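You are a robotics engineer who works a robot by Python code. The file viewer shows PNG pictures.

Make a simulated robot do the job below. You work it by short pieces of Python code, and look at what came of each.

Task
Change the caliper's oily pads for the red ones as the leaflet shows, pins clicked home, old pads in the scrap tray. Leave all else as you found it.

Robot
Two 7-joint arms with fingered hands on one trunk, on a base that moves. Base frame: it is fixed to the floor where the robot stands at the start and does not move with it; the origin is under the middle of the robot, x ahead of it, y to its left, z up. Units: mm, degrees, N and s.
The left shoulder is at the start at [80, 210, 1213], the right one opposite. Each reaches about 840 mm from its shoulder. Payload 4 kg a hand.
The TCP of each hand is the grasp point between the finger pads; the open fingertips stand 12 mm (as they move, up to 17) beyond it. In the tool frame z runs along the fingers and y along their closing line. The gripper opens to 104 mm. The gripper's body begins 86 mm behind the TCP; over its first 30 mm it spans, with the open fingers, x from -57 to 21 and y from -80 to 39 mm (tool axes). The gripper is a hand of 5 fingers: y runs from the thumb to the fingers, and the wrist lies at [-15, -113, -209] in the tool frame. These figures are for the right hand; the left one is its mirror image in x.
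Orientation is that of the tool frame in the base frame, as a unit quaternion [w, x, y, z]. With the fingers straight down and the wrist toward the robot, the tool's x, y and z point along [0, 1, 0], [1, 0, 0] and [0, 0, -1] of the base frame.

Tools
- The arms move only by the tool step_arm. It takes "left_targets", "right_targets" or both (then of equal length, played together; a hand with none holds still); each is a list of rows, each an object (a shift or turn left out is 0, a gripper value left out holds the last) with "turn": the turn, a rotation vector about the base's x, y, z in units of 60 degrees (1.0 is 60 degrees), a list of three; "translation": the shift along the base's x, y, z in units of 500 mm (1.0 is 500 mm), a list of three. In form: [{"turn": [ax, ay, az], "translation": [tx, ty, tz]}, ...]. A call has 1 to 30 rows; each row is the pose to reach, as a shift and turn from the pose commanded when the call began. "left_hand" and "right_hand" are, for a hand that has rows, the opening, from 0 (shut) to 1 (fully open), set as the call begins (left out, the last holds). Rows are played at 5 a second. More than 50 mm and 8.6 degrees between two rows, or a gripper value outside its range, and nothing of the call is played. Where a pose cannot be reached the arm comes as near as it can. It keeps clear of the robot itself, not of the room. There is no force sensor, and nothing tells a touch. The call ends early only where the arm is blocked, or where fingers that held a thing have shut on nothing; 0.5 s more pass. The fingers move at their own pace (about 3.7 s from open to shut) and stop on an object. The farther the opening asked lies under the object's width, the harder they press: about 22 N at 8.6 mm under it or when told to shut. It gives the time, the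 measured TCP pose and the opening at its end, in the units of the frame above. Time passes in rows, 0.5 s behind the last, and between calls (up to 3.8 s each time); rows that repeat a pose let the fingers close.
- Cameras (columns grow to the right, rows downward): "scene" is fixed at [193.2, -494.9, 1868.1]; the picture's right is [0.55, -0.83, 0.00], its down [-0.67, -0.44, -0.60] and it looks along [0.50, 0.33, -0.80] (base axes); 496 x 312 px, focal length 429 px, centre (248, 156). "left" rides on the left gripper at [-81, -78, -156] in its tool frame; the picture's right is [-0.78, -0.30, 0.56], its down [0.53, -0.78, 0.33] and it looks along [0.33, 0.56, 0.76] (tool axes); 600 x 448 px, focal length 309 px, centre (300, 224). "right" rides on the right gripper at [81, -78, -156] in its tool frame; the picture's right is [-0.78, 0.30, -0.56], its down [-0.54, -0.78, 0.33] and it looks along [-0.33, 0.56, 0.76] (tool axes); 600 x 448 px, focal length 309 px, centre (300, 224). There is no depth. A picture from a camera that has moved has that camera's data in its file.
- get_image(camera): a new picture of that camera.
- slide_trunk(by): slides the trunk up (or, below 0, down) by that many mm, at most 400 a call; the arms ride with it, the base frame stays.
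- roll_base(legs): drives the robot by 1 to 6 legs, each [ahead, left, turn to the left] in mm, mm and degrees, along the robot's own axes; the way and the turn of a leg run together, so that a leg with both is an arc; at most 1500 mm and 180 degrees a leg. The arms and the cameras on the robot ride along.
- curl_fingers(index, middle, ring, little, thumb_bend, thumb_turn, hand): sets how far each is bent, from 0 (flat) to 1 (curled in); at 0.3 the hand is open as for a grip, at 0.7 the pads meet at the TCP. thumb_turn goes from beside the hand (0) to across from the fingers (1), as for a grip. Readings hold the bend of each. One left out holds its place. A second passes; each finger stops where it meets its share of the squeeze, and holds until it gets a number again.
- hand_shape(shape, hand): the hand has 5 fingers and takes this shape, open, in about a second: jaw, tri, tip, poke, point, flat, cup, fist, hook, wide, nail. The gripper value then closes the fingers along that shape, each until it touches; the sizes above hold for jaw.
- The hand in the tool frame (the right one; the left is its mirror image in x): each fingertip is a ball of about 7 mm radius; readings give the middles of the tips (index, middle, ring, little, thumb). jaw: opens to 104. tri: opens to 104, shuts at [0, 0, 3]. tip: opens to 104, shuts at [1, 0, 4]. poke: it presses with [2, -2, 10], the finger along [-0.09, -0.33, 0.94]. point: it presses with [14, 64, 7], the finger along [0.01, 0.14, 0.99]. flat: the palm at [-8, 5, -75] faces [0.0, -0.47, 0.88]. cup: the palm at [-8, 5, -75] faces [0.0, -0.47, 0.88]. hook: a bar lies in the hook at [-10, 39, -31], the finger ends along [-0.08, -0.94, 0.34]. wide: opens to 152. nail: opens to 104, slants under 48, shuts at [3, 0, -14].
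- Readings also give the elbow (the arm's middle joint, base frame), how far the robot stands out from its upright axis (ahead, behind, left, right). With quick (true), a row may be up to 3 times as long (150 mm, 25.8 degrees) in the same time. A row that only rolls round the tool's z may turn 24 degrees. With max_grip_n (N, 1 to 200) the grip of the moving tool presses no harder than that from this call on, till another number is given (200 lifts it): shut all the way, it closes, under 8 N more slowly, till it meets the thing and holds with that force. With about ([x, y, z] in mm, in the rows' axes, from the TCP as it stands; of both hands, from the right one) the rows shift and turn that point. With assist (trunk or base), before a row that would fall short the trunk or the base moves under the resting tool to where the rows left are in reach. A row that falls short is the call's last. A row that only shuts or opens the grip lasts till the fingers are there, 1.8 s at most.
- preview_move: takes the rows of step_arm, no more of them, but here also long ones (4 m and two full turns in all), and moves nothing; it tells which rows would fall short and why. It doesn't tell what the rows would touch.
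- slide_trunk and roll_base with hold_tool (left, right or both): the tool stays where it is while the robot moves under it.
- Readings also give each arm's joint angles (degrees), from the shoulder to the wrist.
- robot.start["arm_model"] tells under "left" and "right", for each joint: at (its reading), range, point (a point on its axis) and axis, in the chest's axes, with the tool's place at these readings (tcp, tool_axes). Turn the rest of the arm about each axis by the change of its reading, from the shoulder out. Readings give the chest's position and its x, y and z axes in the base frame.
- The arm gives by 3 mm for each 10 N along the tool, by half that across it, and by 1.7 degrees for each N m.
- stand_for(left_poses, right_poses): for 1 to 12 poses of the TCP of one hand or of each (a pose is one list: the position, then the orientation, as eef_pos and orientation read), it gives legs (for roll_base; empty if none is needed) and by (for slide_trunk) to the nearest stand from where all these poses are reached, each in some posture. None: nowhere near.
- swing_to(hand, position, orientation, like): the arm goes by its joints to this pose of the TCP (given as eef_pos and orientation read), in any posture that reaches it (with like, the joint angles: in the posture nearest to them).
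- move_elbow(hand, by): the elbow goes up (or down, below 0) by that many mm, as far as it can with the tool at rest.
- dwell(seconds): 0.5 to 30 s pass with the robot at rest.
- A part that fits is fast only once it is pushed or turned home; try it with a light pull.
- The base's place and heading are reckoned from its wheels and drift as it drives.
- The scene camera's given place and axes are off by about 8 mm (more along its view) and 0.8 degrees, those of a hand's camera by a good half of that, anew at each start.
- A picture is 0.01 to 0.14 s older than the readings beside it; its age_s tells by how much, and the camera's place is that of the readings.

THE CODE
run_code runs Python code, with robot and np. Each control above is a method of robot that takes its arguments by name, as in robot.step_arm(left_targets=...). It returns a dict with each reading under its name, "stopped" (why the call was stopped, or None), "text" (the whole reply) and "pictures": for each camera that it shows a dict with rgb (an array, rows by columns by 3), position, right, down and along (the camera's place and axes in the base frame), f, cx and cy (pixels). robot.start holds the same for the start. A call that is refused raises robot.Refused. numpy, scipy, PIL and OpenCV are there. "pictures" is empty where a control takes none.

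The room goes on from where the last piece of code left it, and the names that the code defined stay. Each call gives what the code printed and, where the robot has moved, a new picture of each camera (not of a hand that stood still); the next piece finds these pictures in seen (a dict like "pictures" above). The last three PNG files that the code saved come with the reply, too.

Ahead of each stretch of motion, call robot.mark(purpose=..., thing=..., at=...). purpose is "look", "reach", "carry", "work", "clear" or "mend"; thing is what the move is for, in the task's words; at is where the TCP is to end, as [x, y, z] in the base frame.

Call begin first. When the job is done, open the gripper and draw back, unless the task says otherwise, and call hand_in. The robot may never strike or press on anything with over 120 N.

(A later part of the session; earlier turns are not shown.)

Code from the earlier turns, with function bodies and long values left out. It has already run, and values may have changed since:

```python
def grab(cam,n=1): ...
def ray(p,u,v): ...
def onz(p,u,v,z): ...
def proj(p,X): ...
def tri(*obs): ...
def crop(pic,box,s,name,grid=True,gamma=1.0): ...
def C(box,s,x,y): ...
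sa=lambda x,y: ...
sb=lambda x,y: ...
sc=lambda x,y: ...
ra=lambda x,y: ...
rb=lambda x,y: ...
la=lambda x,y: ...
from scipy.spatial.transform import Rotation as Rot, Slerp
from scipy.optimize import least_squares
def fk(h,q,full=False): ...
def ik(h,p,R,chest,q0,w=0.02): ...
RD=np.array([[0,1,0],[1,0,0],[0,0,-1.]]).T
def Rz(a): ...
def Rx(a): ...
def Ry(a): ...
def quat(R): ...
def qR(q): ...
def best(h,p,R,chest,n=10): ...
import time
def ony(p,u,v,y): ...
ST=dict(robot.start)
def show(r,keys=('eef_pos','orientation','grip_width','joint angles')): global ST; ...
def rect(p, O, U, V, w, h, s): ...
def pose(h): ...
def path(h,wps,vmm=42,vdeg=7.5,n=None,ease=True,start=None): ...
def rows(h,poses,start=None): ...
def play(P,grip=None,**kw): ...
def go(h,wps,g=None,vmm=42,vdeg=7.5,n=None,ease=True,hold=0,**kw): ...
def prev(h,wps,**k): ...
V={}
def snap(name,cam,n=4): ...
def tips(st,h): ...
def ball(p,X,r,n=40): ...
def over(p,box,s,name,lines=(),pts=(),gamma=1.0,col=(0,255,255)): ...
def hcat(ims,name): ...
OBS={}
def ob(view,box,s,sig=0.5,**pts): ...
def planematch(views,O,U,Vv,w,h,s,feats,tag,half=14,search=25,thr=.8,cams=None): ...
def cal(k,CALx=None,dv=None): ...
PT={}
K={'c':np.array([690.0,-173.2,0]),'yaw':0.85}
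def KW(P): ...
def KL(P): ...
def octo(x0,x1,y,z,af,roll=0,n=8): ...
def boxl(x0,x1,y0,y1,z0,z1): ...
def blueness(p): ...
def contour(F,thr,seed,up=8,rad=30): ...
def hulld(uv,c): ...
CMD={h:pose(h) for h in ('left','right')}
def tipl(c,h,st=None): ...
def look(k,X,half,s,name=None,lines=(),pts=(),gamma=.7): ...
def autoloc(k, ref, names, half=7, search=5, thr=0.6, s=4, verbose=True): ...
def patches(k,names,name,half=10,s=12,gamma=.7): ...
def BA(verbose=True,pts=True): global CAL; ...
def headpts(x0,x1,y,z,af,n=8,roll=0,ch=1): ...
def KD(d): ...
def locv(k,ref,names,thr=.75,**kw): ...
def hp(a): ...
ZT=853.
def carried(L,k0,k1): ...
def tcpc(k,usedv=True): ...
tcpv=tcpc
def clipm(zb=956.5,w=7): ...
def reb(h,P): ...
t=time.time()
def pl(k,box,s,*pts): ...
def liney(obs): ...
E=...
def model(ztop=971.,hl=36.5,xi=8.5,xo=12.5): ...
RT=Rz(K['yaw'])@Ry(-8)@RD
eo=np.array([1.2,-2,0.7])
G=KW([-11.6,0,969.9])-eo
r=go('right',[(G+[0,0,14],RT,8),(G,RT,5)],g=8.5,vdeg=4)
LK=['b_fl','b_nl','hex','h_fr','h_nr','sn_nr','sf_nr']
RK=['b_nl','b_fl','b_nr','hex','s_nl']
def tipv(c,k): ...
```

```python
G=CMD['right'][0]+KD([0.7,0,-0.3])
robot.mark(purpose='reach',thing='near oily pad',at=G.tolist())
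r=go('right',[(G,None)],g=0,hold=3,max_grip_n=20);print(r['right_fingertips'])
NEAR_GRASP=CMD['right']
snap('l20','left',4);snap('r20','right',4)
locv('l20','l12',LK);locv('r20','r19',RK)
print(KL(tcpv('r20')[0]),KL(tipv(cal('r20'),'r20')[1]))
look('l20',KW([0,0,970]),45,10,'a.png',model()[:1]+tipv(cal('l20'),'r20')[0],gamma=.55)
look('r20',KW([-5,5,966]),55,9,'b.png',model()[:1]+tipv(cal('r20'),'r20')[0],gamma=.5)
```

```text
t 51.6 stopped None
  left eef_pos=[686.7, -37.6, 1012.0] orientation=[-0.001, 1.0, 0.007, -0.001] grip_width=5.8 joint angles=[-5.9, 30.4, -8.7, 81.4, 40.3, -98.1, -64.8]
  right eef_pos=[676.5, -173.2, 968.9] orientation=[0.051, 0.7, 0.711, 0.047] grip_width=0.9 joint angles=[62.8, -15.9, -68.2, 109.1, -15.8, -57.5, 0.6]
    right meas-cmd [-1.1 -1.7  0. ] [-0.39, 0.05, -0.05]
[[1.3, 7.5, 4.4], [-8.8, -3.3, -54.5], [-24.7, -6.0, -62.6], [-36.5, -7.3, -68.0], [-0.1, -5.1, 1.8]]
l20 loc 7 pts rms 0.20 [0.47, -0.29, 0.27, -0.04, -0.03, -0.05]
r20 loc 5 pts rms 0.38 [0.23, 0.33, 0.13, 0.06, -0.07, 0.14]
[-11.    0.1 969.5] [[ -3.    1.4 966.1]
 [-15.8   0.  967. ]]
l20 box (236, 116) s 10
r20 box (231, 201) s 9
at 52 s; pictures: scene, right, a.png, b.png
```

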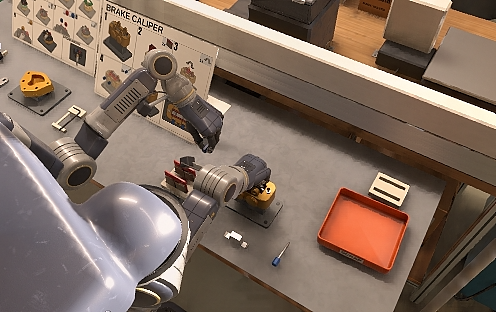

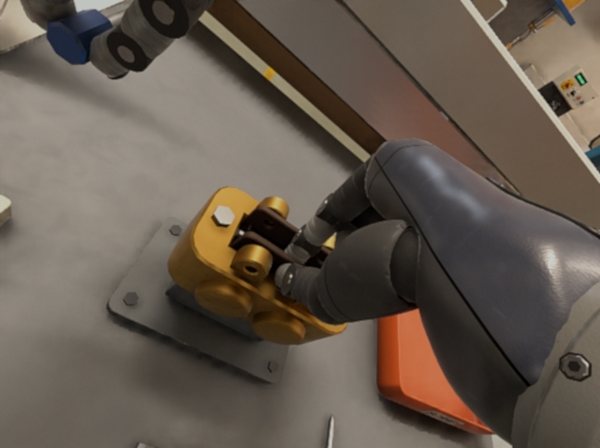

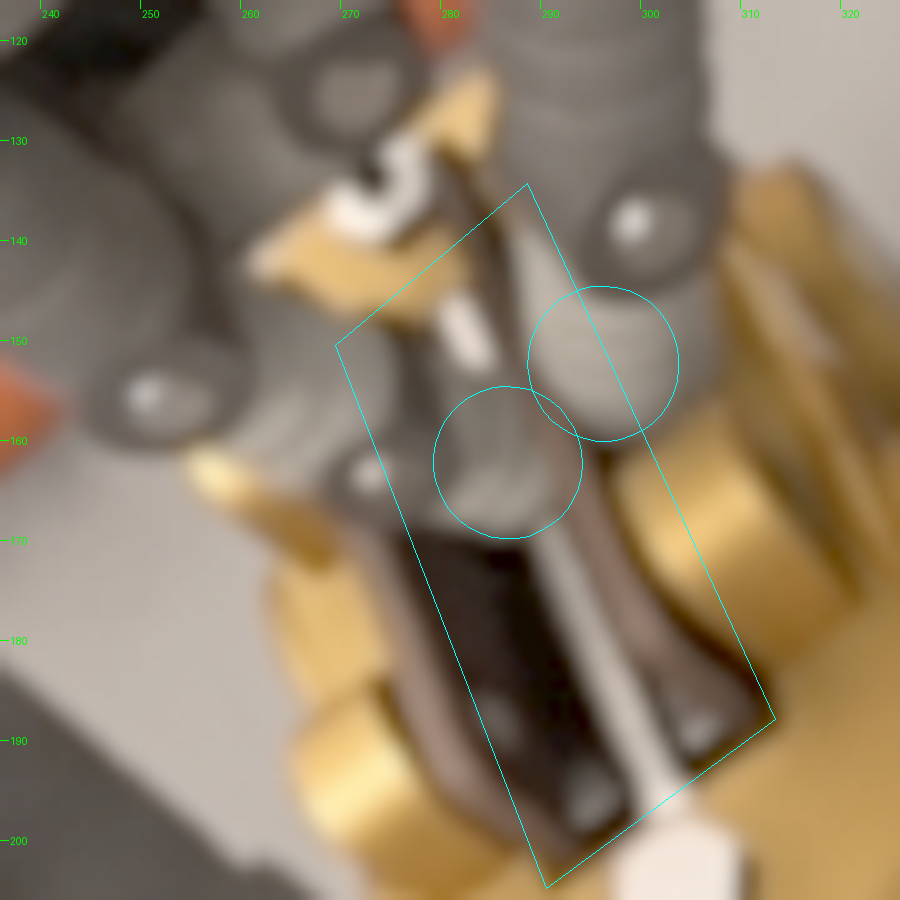

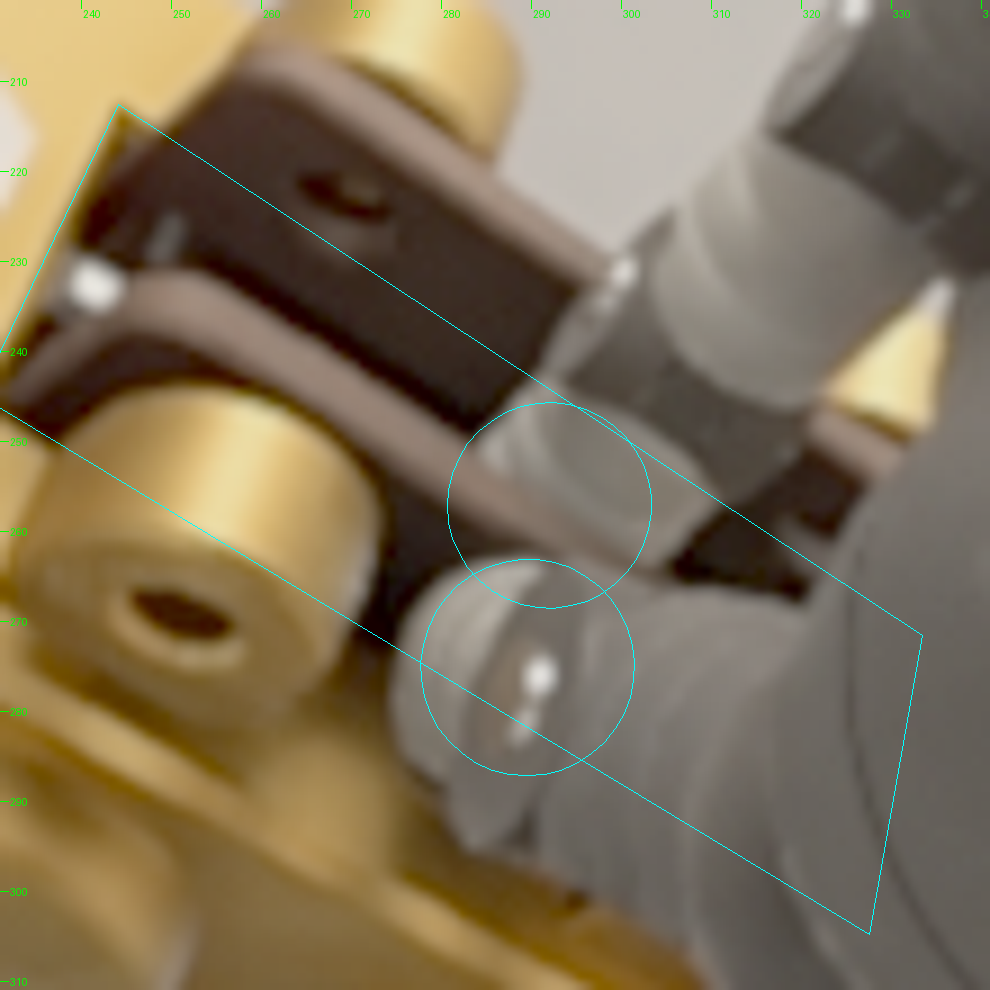

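```python
N0=NEAR_GRASP[0]
robot.mark(purpose='carry',thing='near oily pad',at=(N0+[0,0,38]).tolist())
r=go('right',[(N0+[0,0,38],None,8)]);print(r['right_fingertips'])
snap('l21','left',4);snap('r21','right',4)
locv('l21','l12',LK);locv('r21','r19',RK)
print(KL(tcpv('r21')[0]))
look('l21',KW([0,0,985]),55,8,'a.png',model()[:1],gamma=.55)
crop(V['r21'],(211,191,341,331),7,'b.png',gamma=.5)
```

```text
t 53.4 stopped None
  left eef_pos=[686.6, -37.6, 1012.1] orientation=[-0.001, 1.0, 0.007, -0.001] grip_width=5.8 joint angles=[-5.9, 30.4, -8.7, 81.4, 40.4, -98.1, -64.8]
  right eef_pos=[676.5, -172.5, 1008.0] orientation=[0.051, 0.7, 0.711, 0.048] grip_width=0.9 joint angles=[70.2, -9.6, -81.2, 114.2, -15.2, -67.6, 6.2]
    right meas-cmd [-1.1 -1.   1.1] [-0.3, -0.03, -0.05]
[[1.3, 7.5, 4.4], [-8.7, -1.9, -57.6], [-24.7, -4.8, -64.1], [-37.2, -5.0, -70.4], [-0.1, -5.1, 1.8]]
l21 loc 7 pts rms 0.19 [0.5, -0.32, 0.22, -0.04, -0.03, -0.06]
r21 loc 5 pts rms 0.37 [0.32, 1.19, 1.6, 0.15, -0.17, 0.09]
[ -10.7    0.3 1008.7]
l21 box (216, 98) s 8
at 53 s; pictures: scene, right, a.png, b.png
```

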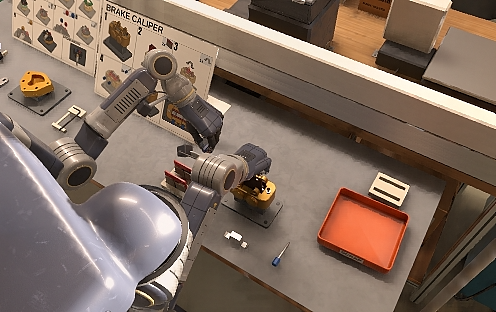

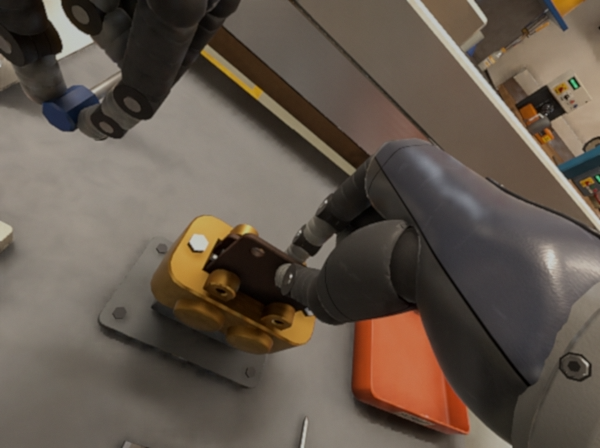

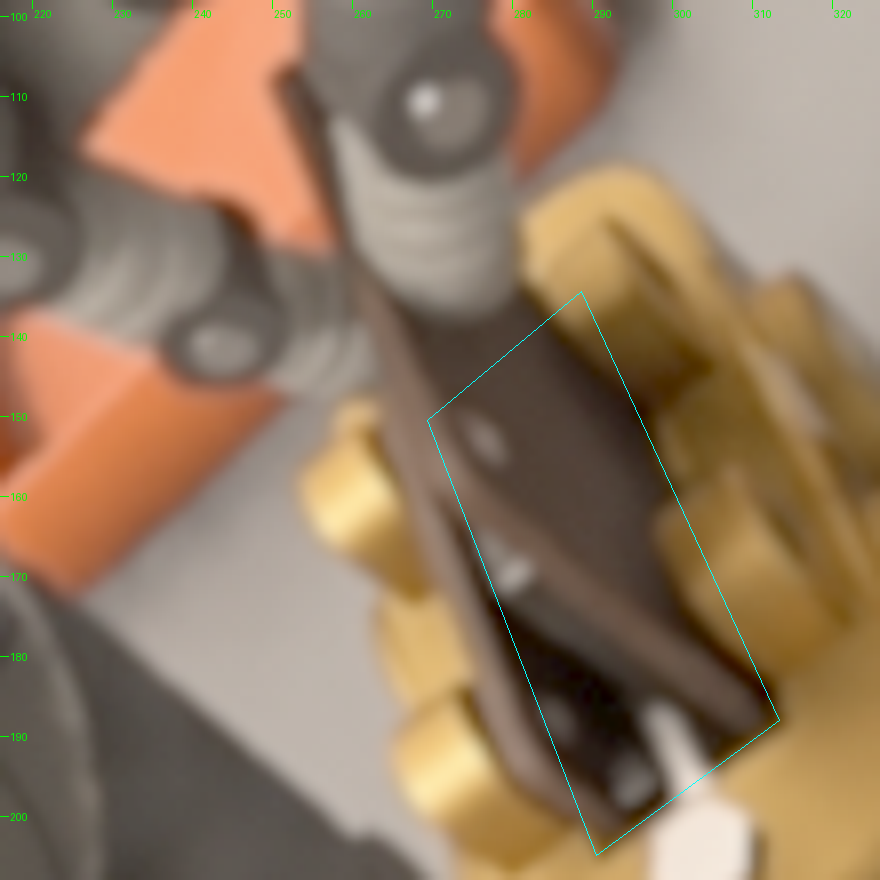

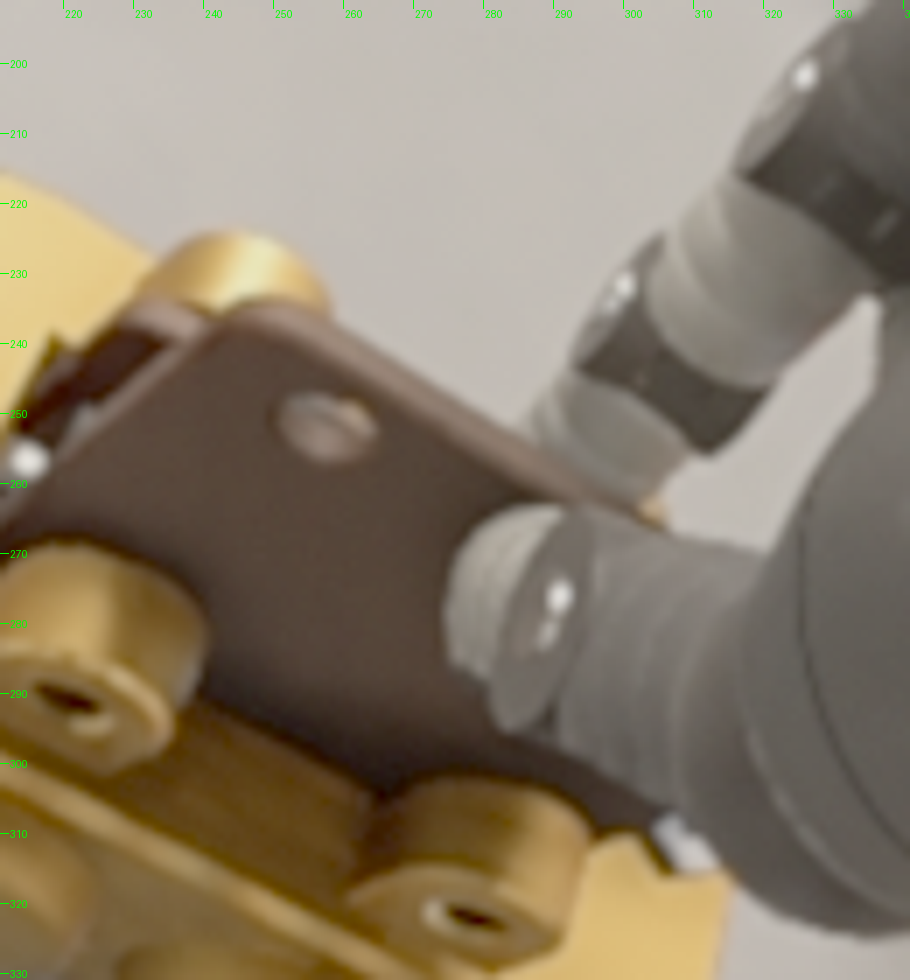

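```python
def padm(H=58,hl=36,lin=True,r=3,holes=True):
    # pad frame: origin top middle of backing plate, +x toward lining
    t=np.radians(np.linspace(0,90,4));o=np.vstack([np.c_[hl-r+r*np.sin(t),-r+r*np.cos(t)],np.c_[hl-r+r*np.cos(t),-H+r-r*np.sin(t)]]);o=np.vstack([o,o[::-1]*[-1,1],o[:1]])
    L=[np.c_[np.full(len(o),x),o] for x in (-2,2)]
    a=np.linspace(0,2*np.pi,17)
    if holes:
        for sg in (1,-1):L.append(np.c_[np.full(17,holes*-2.),sg*23+4*np.cos(a),-7.3+4*np.sin(a)])
    if lin:L+=[np.array([[8,-hl+2,-15],[8,hl-2,-15],[8,hl-2,-H+2],[8,-hl+2,-H+2],[8,-hl+2,-15.]])]
    return L
def place(L,t,R):return [a@R.T+t for a in L]
PN=place(padm(lin=False),KW([-10,0,971.3]),Rz(K['yaw']))
L=carried(PN,'r20','r21')
hcat([look('r20',KW([-10,15,966]),35,9,None,PN,gamma=.5),look('r21',KW([-10,15,1005]),35,9,None,L,gamma=.5)],'a.png')
hcat([look('l20',KW([-10,0,966]),40,8,None,PN,gamma=.5),look('l21',KW([-10,0,1005]),40,8,None,L,gamma=.5)],'b.png')
```

```text
r20 box (236, 220) s 9
r21 box (235, 220) s 9
l20 box (252, 116) s 8
l21 box (225, 94) s 8
at 53 s; pictures: a.png, b.png
```

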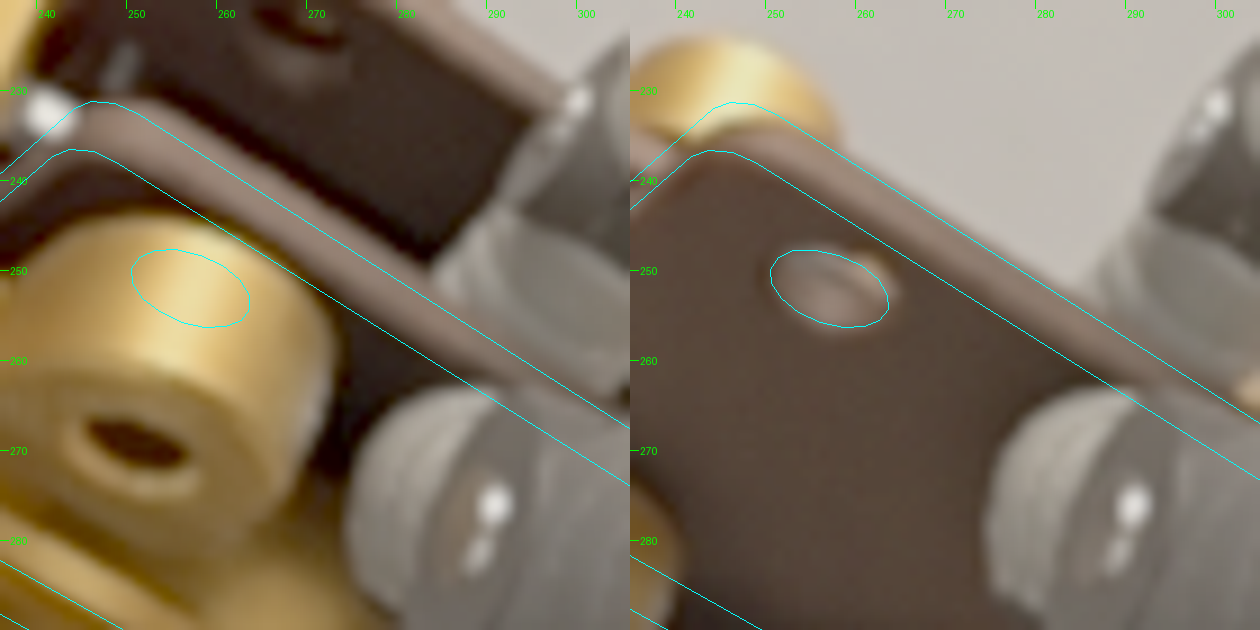

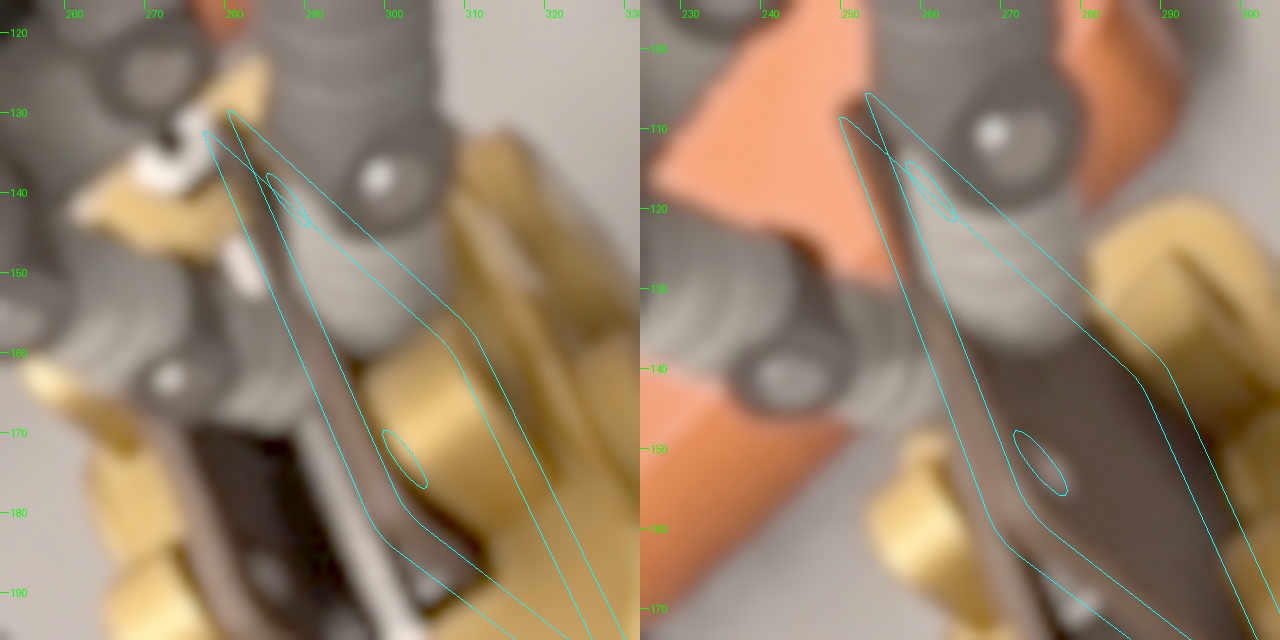

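```python
def orange(p):
    a=p['rgb'].astype(float);return (a[...,0]-a[...,1])/(a[...,0]+a[...,1]+20)
def traypts(x):
    cx,cy,yaw,a,b,h=x;t=np.radians(np.linspace(0,90,5));r=12
    o=np.vstack([np.c_[sx*(a-r+r*np.cos(tt)),sy*(b-r+r*np.sin(tt))] for sx,sy,tt in ((1,1,t),(-1,1,t[::-1]),(-1,-1,t),(1,-1,t[::-1]))]);o=np.vstack([o,o[:1]])
    return [np.c_[o,np.full(len(o),z)]@Rz(yaw).T+[cx,cy,0] for z in (ZT,ZT+h)]
cs={k:cal(k) for k in ('r0','r1','s0')}
ct={k:contour(orange(c),.17,proj(c,[790,-450,856]),up=3,rad=95) for k,c in cs.items()}
s=least_squares(lambda x:np.concatenate([hulld(proj(cs[k],np.vstack(traypts(x))),ct[k]) for k in cs]),[790,-450,8,85,100,30],loss='cauchy',f_scale=.7);print(s.x,np.median(abs(s.fun)));TR=s.x
hcat([over(cs['r1'],(20,125,195,265),3.5,None,traypts(TR)),over(cal('r21'),(340,300,490,440),3.5,None,traypts(TR))],'a.png')
```

```text
[ 773.8 -460.2    4.9   86.1   95.9   31.5] 0.455860581233523
at 53 s; pictures: a.png
```

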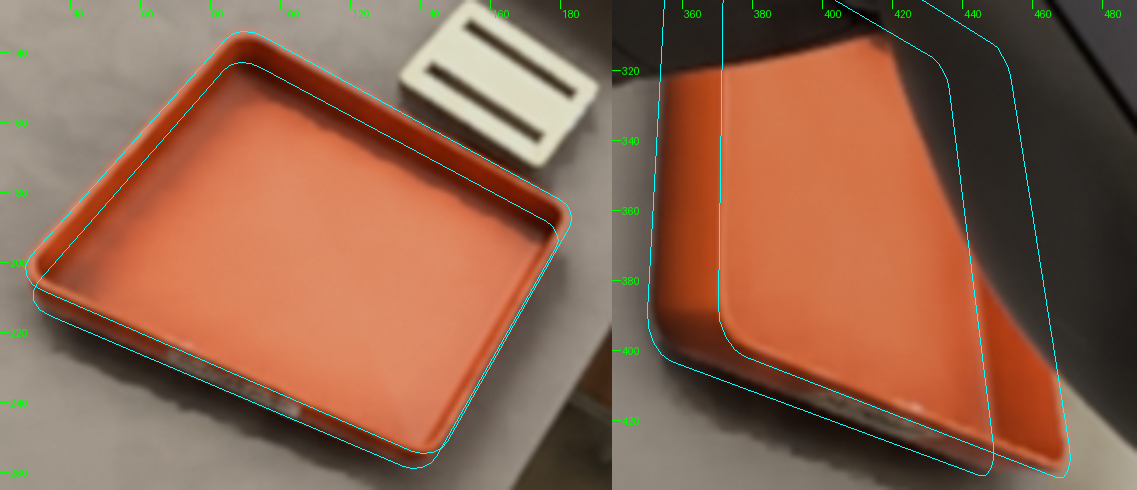

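```python
robot.mark(purpose='carry',thing='near oily pad',at=[795,-500,905])
r=go('right',[(N0+[0,0,70],None,12),(N0+[12,-75,76],None,30)]);print(r['right_fingertips'])
snap('l22','left',6);snap('r22','right',6)
locv('l22','l12',LK);locv('r22','r18',RK+['s_fl'],thr=.6)
L=carried(place(padm(),KW([-10,0,971.3]),Rz(K['yaw'])),'r20','r22')
X=tcpv('r22')[0]-[0,0,25]
hcat([look('r22',X,55,6,None,L,gamma=.6),look('l22',X,40,8,None,L,gamma=.6)],'a.png')
look('r22',KW([0,0,957]),55,9,'b.png',model()[:1],gamma=.5)
look('l22',KW([0,0,957]),45,10,'c.png',model()[:1],gamma=.5)
```

```text
t 55.2 stopped None
  left eef_pos=[686.6, -36.1, 1011.7] orientation=[-0.001, 1.0, 0.007, -0.001] grip_width=5.8 joint angles=[-5.9, 30.4, -8.7, 81.5, 40.3, -98.1, -64.8]
  right eef_pos=[688.8, -247.4, 1046.1] orientation=[0.051, 0.699, 0.711, 0.047] grip_width=0.9 joint angles=[106.3, -22.7, -92.6, 118.3, -6.7, -75.8, -24.3]
    right meas-cmd [-0.8 -0.9  1.2] [-0.39, 0.05, 0.03]
[[1.3, 7.5, 4.4], [-8.6, -2.3, -59.2], [-24.7, -4.8, -64.1], [-37.0, -5.1, -71.0], [-1.2, -5.2, 2.0]]
l22 loc 7 pts rms 0.18 [-0.0, 0.09, -0.42, 0.05, 0.06, -0.02]
r22 loc 4 pts rms 3.07 [0.64, 0.02, -0.24, -0.19, -0.22, 0.21]
r22 box (216, 224) s 6
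l22 box (186, 41) s 8
r22 box (83, 202) s 9
l22 box (244, 121) s 10
at 55 s; pictures: scene, right, a.png, b.png, c.png
```

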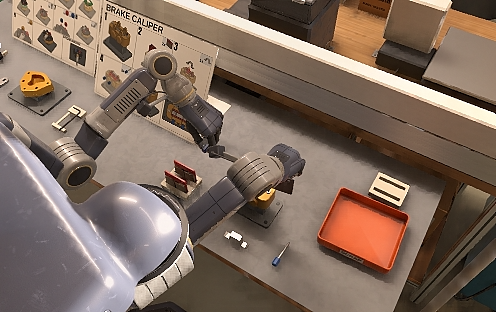

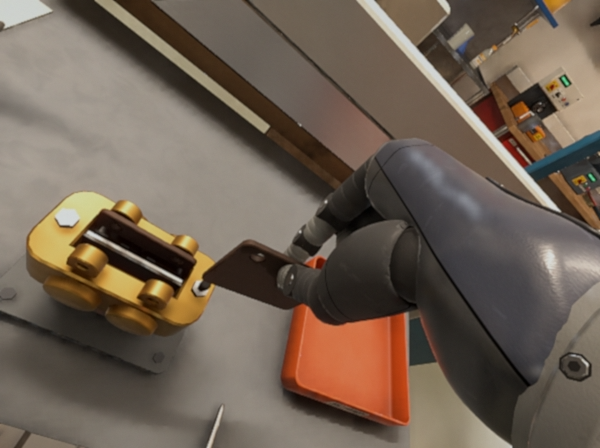

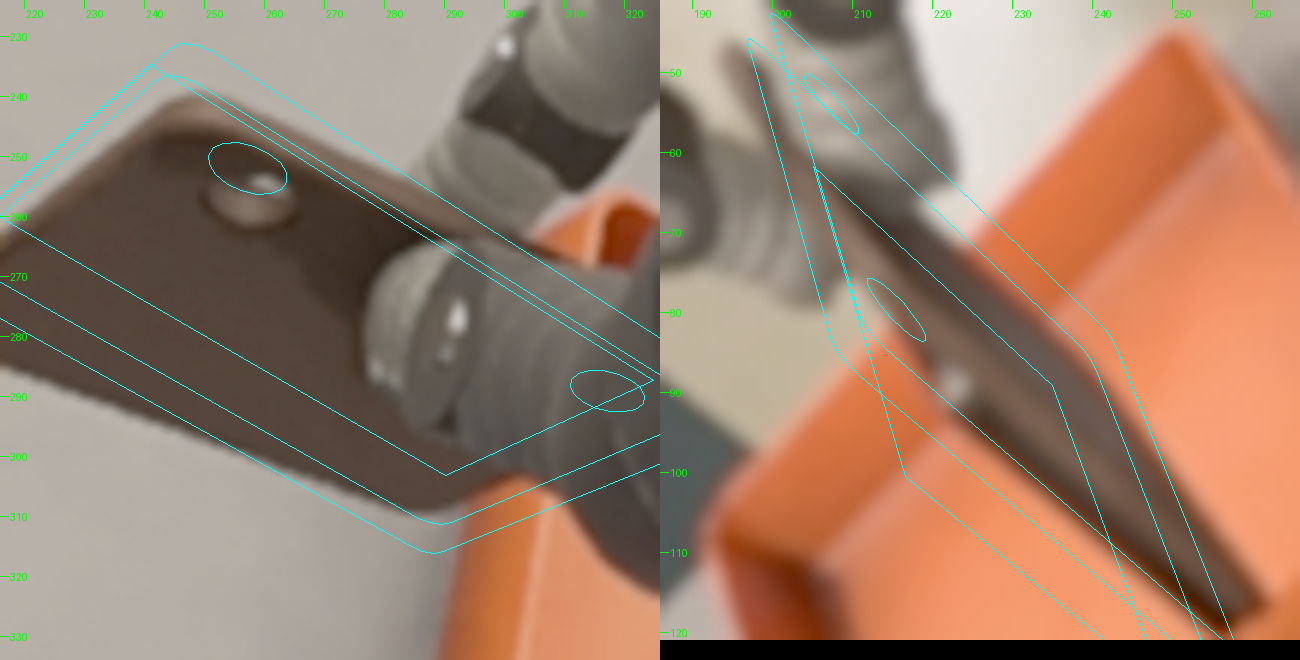

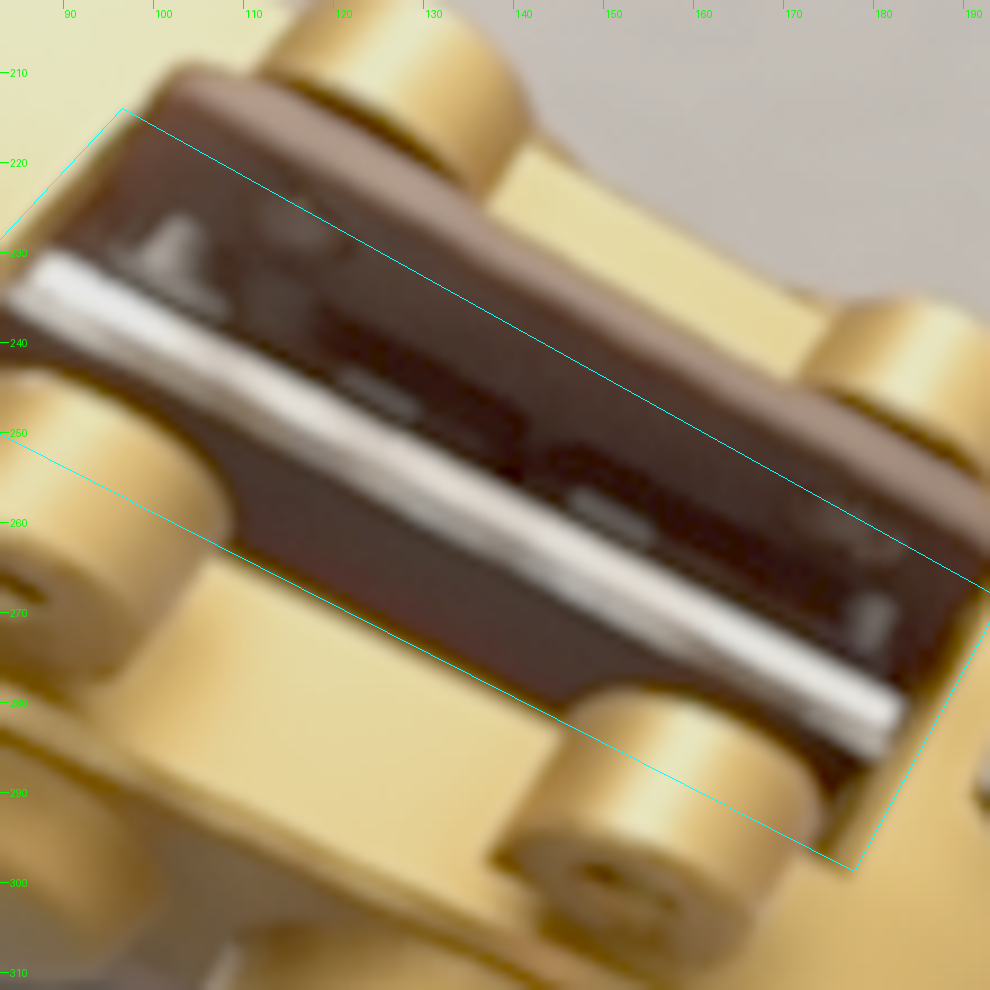

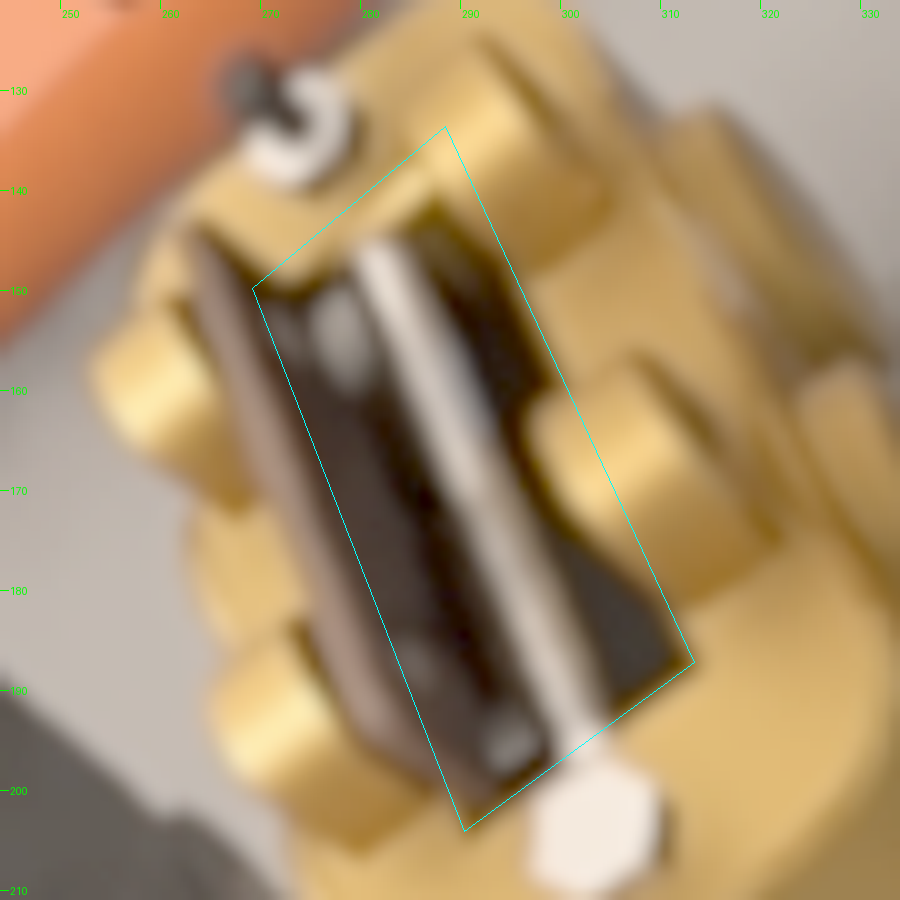

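```python
OBS.pop(('r22','s_fl'),None);OBS.pop(('r22','b_fl'),None)
locv('r22','r18',['b_nl','b_nr','hex','s_nl'],thr=.7)
crop(V['r22'],(195,225,325,320),9,'a.png',gamma=.6)
crop(V['l22'],(185,35,275,130),9,'b.png',gamma=.6)
```

```text
r22 loc 3 pts rms 0.27 [0.45, -0.1, 0.21, -0.17, -0.26, 0.14]
at 55 s; pictures: a.png, b.png
```

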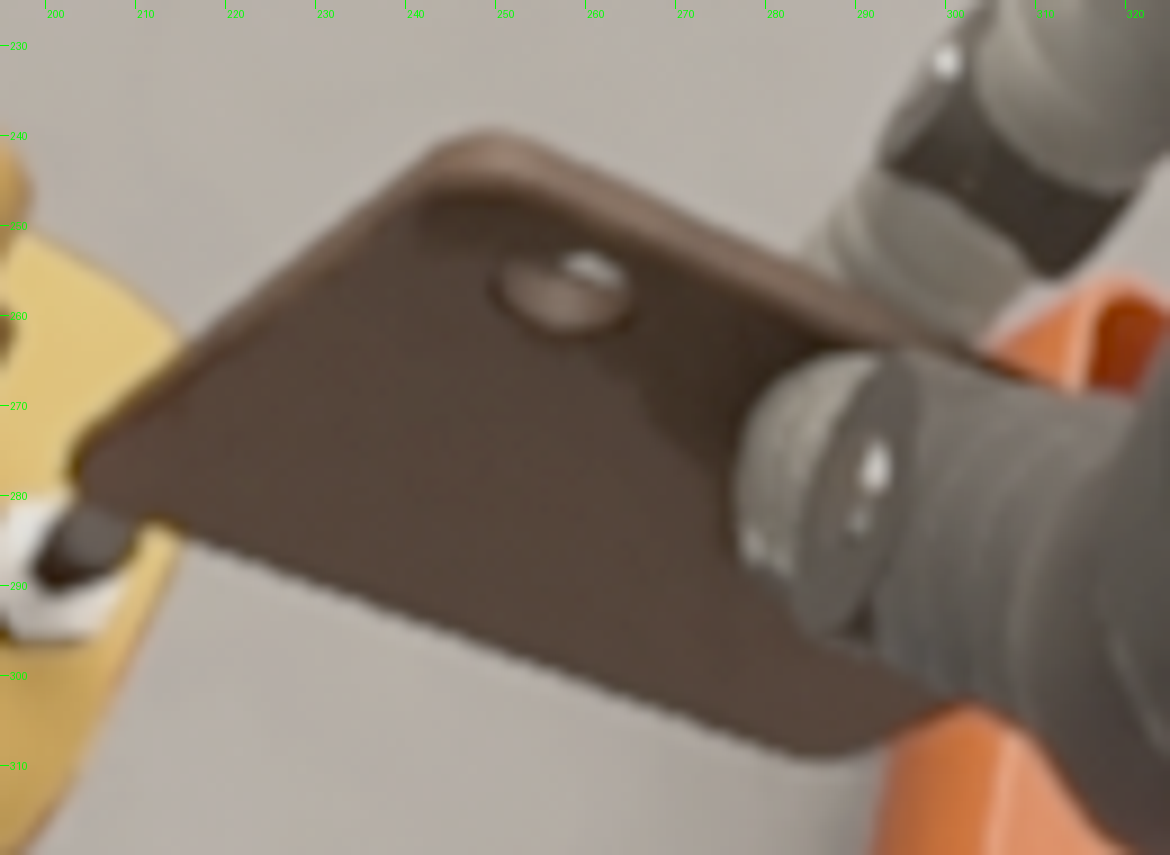

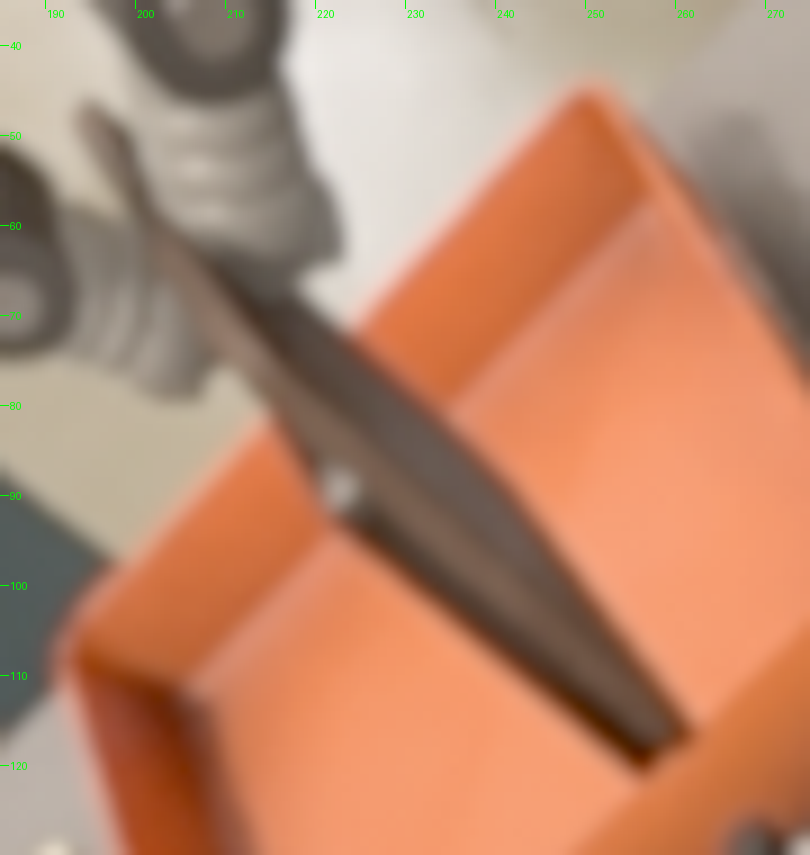

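```python
def uvs(box,s,pts):return np.array(pts,float)/s+box
PH,PL=57.,36.
def fitpad(sil,t0,R0,holes=(),free=False,prior=1.):
    def un(x):return t0+x[:3],Rot.from_rotvec(np.radians(x[3:6])).as_matrix()@R0
    def f(x):
        t,R=un(x);P=np.vstack(place(padm(H=PH+x[6]*free,hl=PL+x[7]*free,lin=False,holes=False,r=4),t,R));o=[]
        for k,uv in sil:o.append(hulld(proj(cal(k),P),uv)/.4)
        for k,P_,uv in holes:o.append((proj(cal(k),R@np.array(P_,float)+t)-uv)/.4)
        return np.concatenate(o+[prior*x/[3,3,3,8,8,15,5,2]])
    s=least_squares(f,np.zeros(8),loss='soft_l1',f_scale=2,diff_step=None);sd=np.sqrt(np.diag(np.linalg.inv(s.jac.T@s.jac)))
    print('fit',s.x,'sd',sd,'rms px %.2f'%(.4*np.sqrt((s.fun[:-8]**2).mean())));return un(s.x)
def carry1(t,R,k0,k1):
    (t0,Ra),(t1,Rb)=tcpv(k0),tcpv(k1);return Rb@Ra.T@(t-t0)+t1,Rb@Ra.T@R
t0,R0p=carry1(KW([-10,0,971.3]),Rz(K['yaw']),'r20','r22')
tp,Rp=fitpad([('r22',uvs((195,225),9,[(300,250),(130,388),(600,174),(780,256),(490,128),(250,555),(500,647),(740,738),(820,760),(68,472),(930,718)])),('l22',uvs((185,35),9,[(540,520),(650,675),(400,370),(85,100),(690,740),(225,360)]))],t0,R0p,holes=[('r22',(-2,23,-7),uvs((195,225),9,(562,293)))],free=True)
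L=place(padm(H=57,r=4),tp,Rp);X=tcpv('r22')[0]-[0,0,28]
hcat([look('r22',X,65,5,None,L,gamma=.6),look('l22',X,45,7,None,L,gamma=.6)],'a.png')
print(tp-tcpv('r22')[0])
```

```text
fit [-1.4  0.4  2.6  0.9 -0.5  8.9  4.4 -1.3] sd [0.4 0.3 0.4 0.3 0.4 0.4 0.6 0.3] rms px 0.30
r22 box (203, 216) s 5
l22 box (183, 38) s 7
[-0.4  0.3  4.4]
at 55 s; pictures: a.png
```

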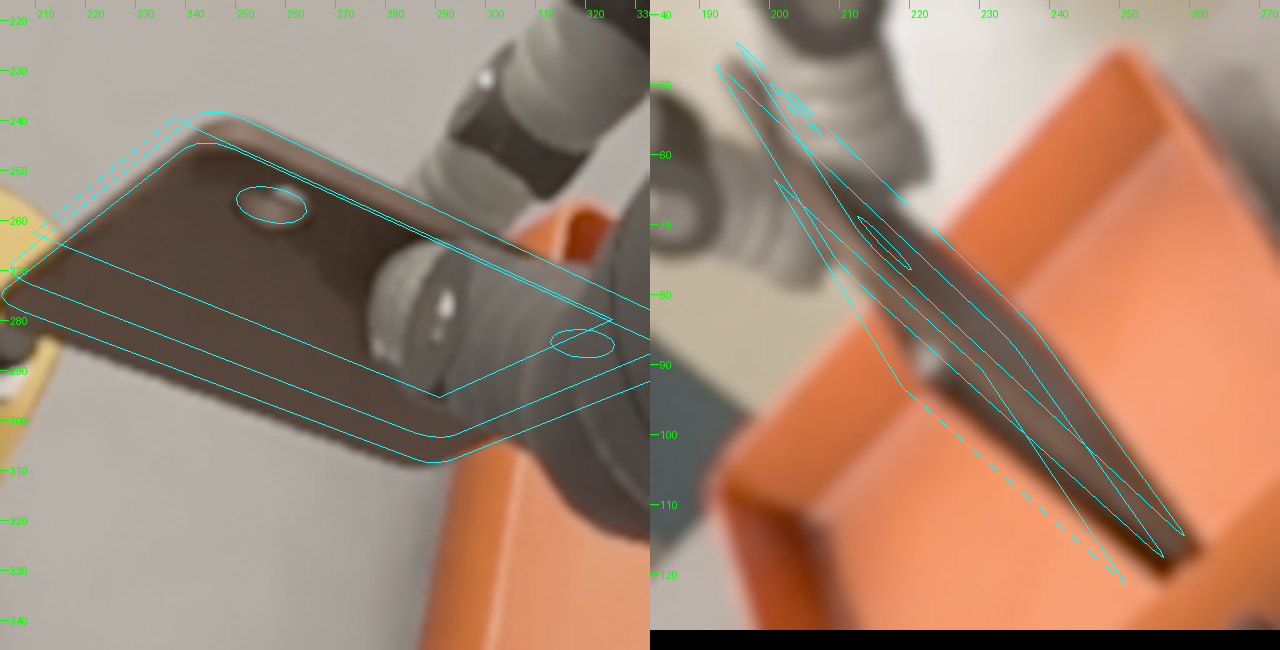

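```python
PH,PL=60.,35.
def inhand(t,R,k):
    t0,R0_=tcpv(k);return R0_.T@(t-t0),R0_.T@R
def tcpfor(ih,t,R):
    Rt=R@ih[1].T;return t-Rt@ih[0],Rt
IH=inhand(tp-Rp@[0,0,1.4],Rp,'r22');IH_OLD1=IH;print(IH[0],IH[1].round(3).tolist())
Rpad=Rz(TR[2])@Ry(-32)
B=np.array([TR[0],TR[1],0])+Rz(TR[2])@[55,-42,857.]
T,Rt=tcpfor(IH,B-Rpad@[-2,0,-PH],Rpad);print(T)
W=[(T+[-25,50,75],Rt),(T+[0,0,15],Rt,30),(T,Rt,8)]
prev('right',W)
r=go('right',W)
snap('l23','left');snap('r23','right');snap('s23','scene')
L=carried(place(padm(H=61.4,hl=35,r=4,lin=False),tp,Rp),'r22','r23');print(np.vstack(L)[:,2].min())
look('r23',T,110,4,'a.png',L+traypts(TR),gamma=.7)
```

```text
[ 0.3  0.1 -3. ] [[0.153, 0.988, -0.018], [0.98, -0.149, 0.131], [0.126, -0.037, -0.991]]
[ 804.  -500.1  906.5]
right hand would fall short: row 1, 2, 3, 4, 5 (row 1: joint 1 at its end (1 is at the shoulder); short by 17.0 mm and 2.0 degrees; another posture of the arm reaches the last pose; with assist the robot looks for a place from which the rows are in reach)
right fingertips at the last pose, as now bent (base frame): [[812.0, -501.0, 908.0], [764.0, -512.0, 950.0], [757.0, -527.0, 952.0], [753.0, -539.0, 956.0], [801.0, -502.0, 901.0]]
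t 55.8 stopped None
  left eef_pos=[686.7, -36.4, 1011.7] orientation=[-0.001, 1.0, 0.007, -0.001] grip_width=5.8 joint angles=[-5.9, 30.4, -8.7, 81.5, 40.4, -98.2, -64.8]
  right eef_pos=[690.4, -251.5, 1043.8] orientation=[0.05, 0.703, 0.708, 0.051] grip_width=0.0 joint angles=[106.2, -26.7, -89.5, 118.2, -7.6, -74.8, -28.5]
    right meas-cmd [-113.6  248.6  137.3] [-2.91, 31.05, 4.44]
987.248436832408
r23 box (284, 213) s 4
at 56 s; pictures: scene, right, a.png
```

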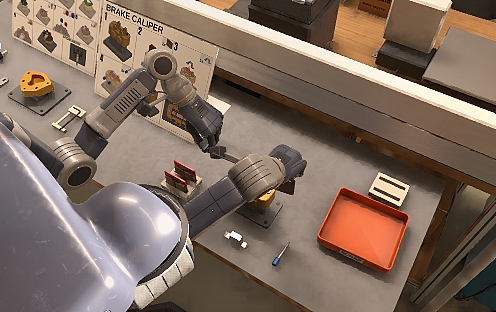

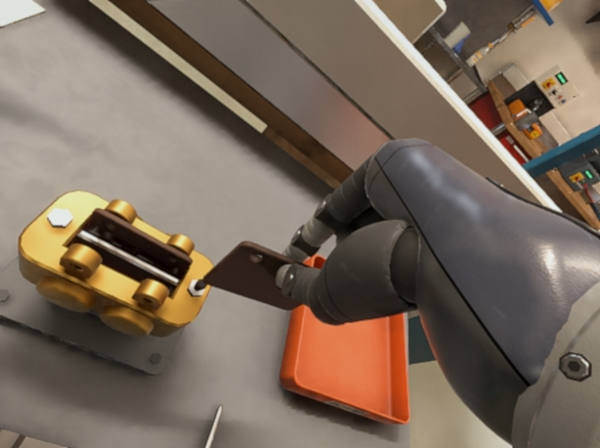

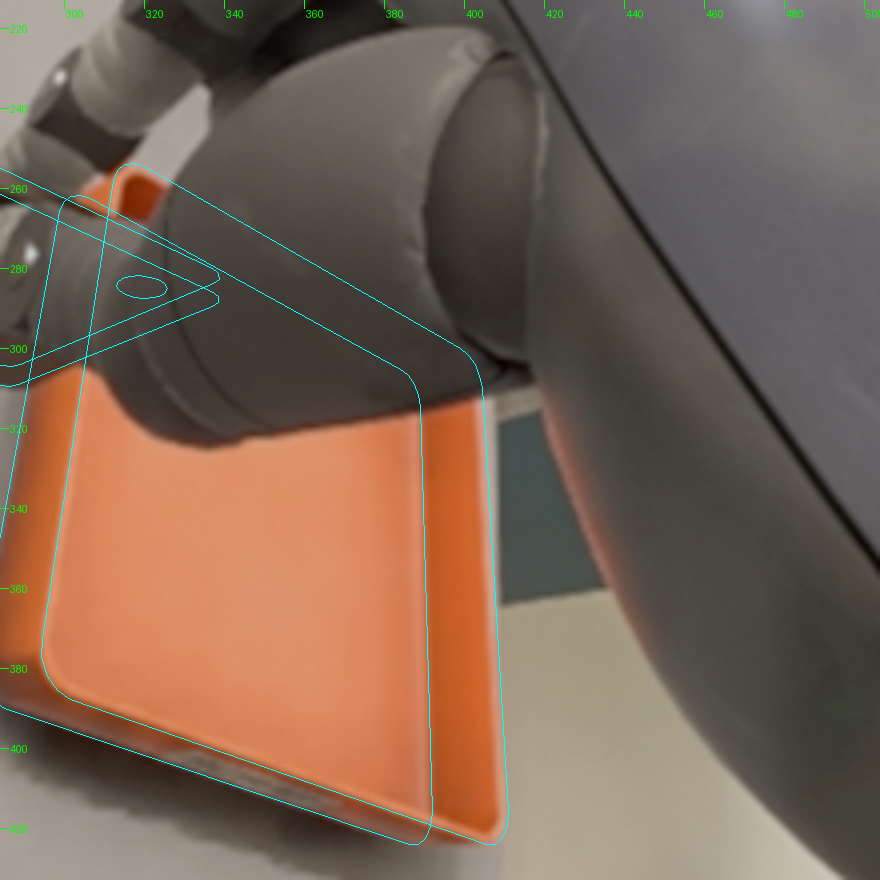

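```python
print(r['text'][:600])
print(robot.preview_move(right_targets=[{'translation':[0,0,0]}])['text']);print(tips(ST,'right'),tcpv('r23')[0])
CH=np.array([225,-54,1363.])
def jac(h,q):
    p,R=fk(h,q);J=[]
    for i in range(7):
        d=np.array(q,float);d[i]+=.01;a,b=fk(h,d);J.append(np.r_[(a-p),5*np.degrees(Rot.from_matrix(b@R.T).as_rotvec())]/.01)
    return np.array(J).T
def selfmotion(h,q,sg,n=40,st=6):
    q=np.array(q,float);p,R=fk(h,q);pv=None;out=[]
    for i in range(n):
        J=jac(h,q);v=np.linalg.svd(J)[2][-1]
        v=v*(np.sign(v[0])*sg if pv is None else np.sign(v@pv));pv=v;q=q+st*v
        for _ in range(2):
            a,b=fk(h,q);q=q-np.linalg.pinv(jac(h,q))@np.r_[a-p,5*np.degrees(Rot.from_matrix(b@R.T).as_rotvec())]
        out.append((q.copy(),fk(h,q,True)[2][3]+CH))
    return out
q=ST['right_joint angles'];print(q,ST['right_elbow'],fk('right',q,True)[2][3]+CH)
for sg in (-1,1):
    for a,b in selfmotion('right',q,sg,48)[1::3]:print(sg,a.round(0),b.round(0))
```

```text
clock: 55.8
left_eef_pos: [686.7, -36.4, 1011.7]
left_orientation: [-0.001, 1.0, 0.007, -0.001]
left_grip_width: 5.8
left_shape: tip
left_bend: [0.66, 1.0, 1.0, 1.0, 0.68, 1.0]
left_fingertips: [[-1.3, 11.4, 4.8], [8.5, -1.7, -58.8], [25.1, -3.4, -66.0], [37.2, -5.3, -71.3], [-1.3, -10.9, 3.5]]
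left_joint angles: [-5.9, 30.4, -8.7, 81.5, 40.4, -98.2, -64.8]
left_elbow: [435.7, 148.8, 1092.5]
right_eef_pos: [690.4, -251.5, 1043.8]
right_orientation: [0.05, 0.703, 0.708, 0.051]
right_grip_width: 0.0
right_shape: tip
right_bend: [0.69, 1.0, 1.0, 1.0, 0.71, 1.0]
right_fingertips: [[2.1, 7.2, 3.8],
every row is in reach
right fingertips at the last pose, as now bent (base frame): [[698.0, -250.0, 1040.0], [680.0, -262.0, 1101.0], [677.0, -278.0, 1107.0], [676.0, -290.0, 1113.0], [686.0, -253.0, 1041.0]]
[[ 698.1 -249.3 1041.1]
 [ 679.8 -260.2 1102.1]
 [ 676.7 -276.4 1106.5]
 [ 675.5 -288.7 1113.3]
 [ 685.4 -251.3 1041.1]] [ 690.3 -251.5 1044.8]
[106.2, -26.7, -89.5, 118.2, -7.6, -74.8, -28.5] [318.9, -124.3, 1093.5] [ 321.2 -127.4 1095.5]
-1 [107. -19. -94. 118.  -5. -76. -21.] [ 312. -163. 1080.]
-1 [ 113.  -11. -105.  118.   -2.  -76.  -12.] [ 305. -208. 1068.]
-1 [ 123.   -7. -118.  118.   -1.  -76.   -8.] [ 302. -231. 1065.]
-1 [ 135.   -5. -131.  118.    0.  -76.   -5.] [ 301. -243. 1064.]
-1 [ 147.   -4. -144.  118.    1.  -76.   -4.] [ 301. -250. 1063.]
-1 [ 160.   -4. -157.  118.    1.  -76.   -3.] [ 301. -255. 1063.]
-1 [ 172.   -3. -170.  118.    1.  -76.   -2.] [ 301. -260. 1063.]
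-1 [ 185.   -3. -183.  118.    2.  -76.   -1.] [ 300. -264. 1063.]
-1 [ 197.   -4. -196.  118.    2.  -76.   -1.] [ 300. -268. 1063.]
-1 [ 210.   -4. -209.  118.    2.  -76.    0.] [ 300. -272. 1063.]
-1 [ 222.   -4. -222.  118.    2.  -76.    1.] [ 300. -278. 1063.]
-1 [ 234.   -6. -235.  118.    3.  -76.    3.] [ 300. -287. 1064.]
-1 [ 246.   -8. -248.  118.    4.  -76.    6.] [ 301. -303. 1066.]
-1 [ 254.  -14. -261.  118.    6.  -75.   13.] [ 303. -337. 1072.]
-1 [ 257.  -25. -269.  118.   10.  -74.   23.] [ 312. -389. 1091.]
-1 [ 256.  -36. -275.  118.   13.  -72.   35.] [ 326. -441. 1123.]
1 [107. -34. -85. 118. -10. -74. -36.] [ 333.  -94. 1117.]
1 [109. -46. -80. 118. -13. -71. -48.] [ 355.  -50. 1157.]
1 [112. -57. -75. 118. -16. -68. -60.] [ 381.  -19. 1205.]
1 [116. -68. -70. 118. -18. -65. -72.] [ 409.   -2. 1258.]
1 [121. -79. -65. 118. -20. -61. -84.] [ 438.    1. 1313.]
1 [126. -88. -58. 118. -20. -57. -96.] [ 465.   -9. 1366.]
1 [ 132.  -97.  -52.  118.  -20.  -54. -109.] [ 489.  -32. 1414.]
1 [ 139. -105.  -44.  118.  -18.  -50. -121.] [ 509.  -64. 1455.]
1 [ 147. -111.  -36.  118.  -16.  -48. -133.] [ 525. -102. 1487.]
1 [ 155. -116.  -27.  118.  -13.  -45. -145.] [ 536. -143. 1510.]
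1 [ 164. -119.  -18.  118.  -10.  -44. -157.] [ 543. -185. 1526.]
1 [ 173. -121.   -9.  118.   -6.  -43. -169.] [ 547. -228. 1535.]
1 [ 182. -122.    0.  118.   -2.  -42. -180.] [ 547. -271. 1538.]
1 [ 191. -121.   10.  118.    2.  -42. -192.] [ 544. -313. 1535.]
1 [ 200. -119.   19.  118.    6.  -43. -204.] [ 538. -355. 1526.]
1 [ 209. -116.   28.  118.   10.  -44. -216.] [ 528. -396. 1510.]
at 56 s; pictures: scene
```

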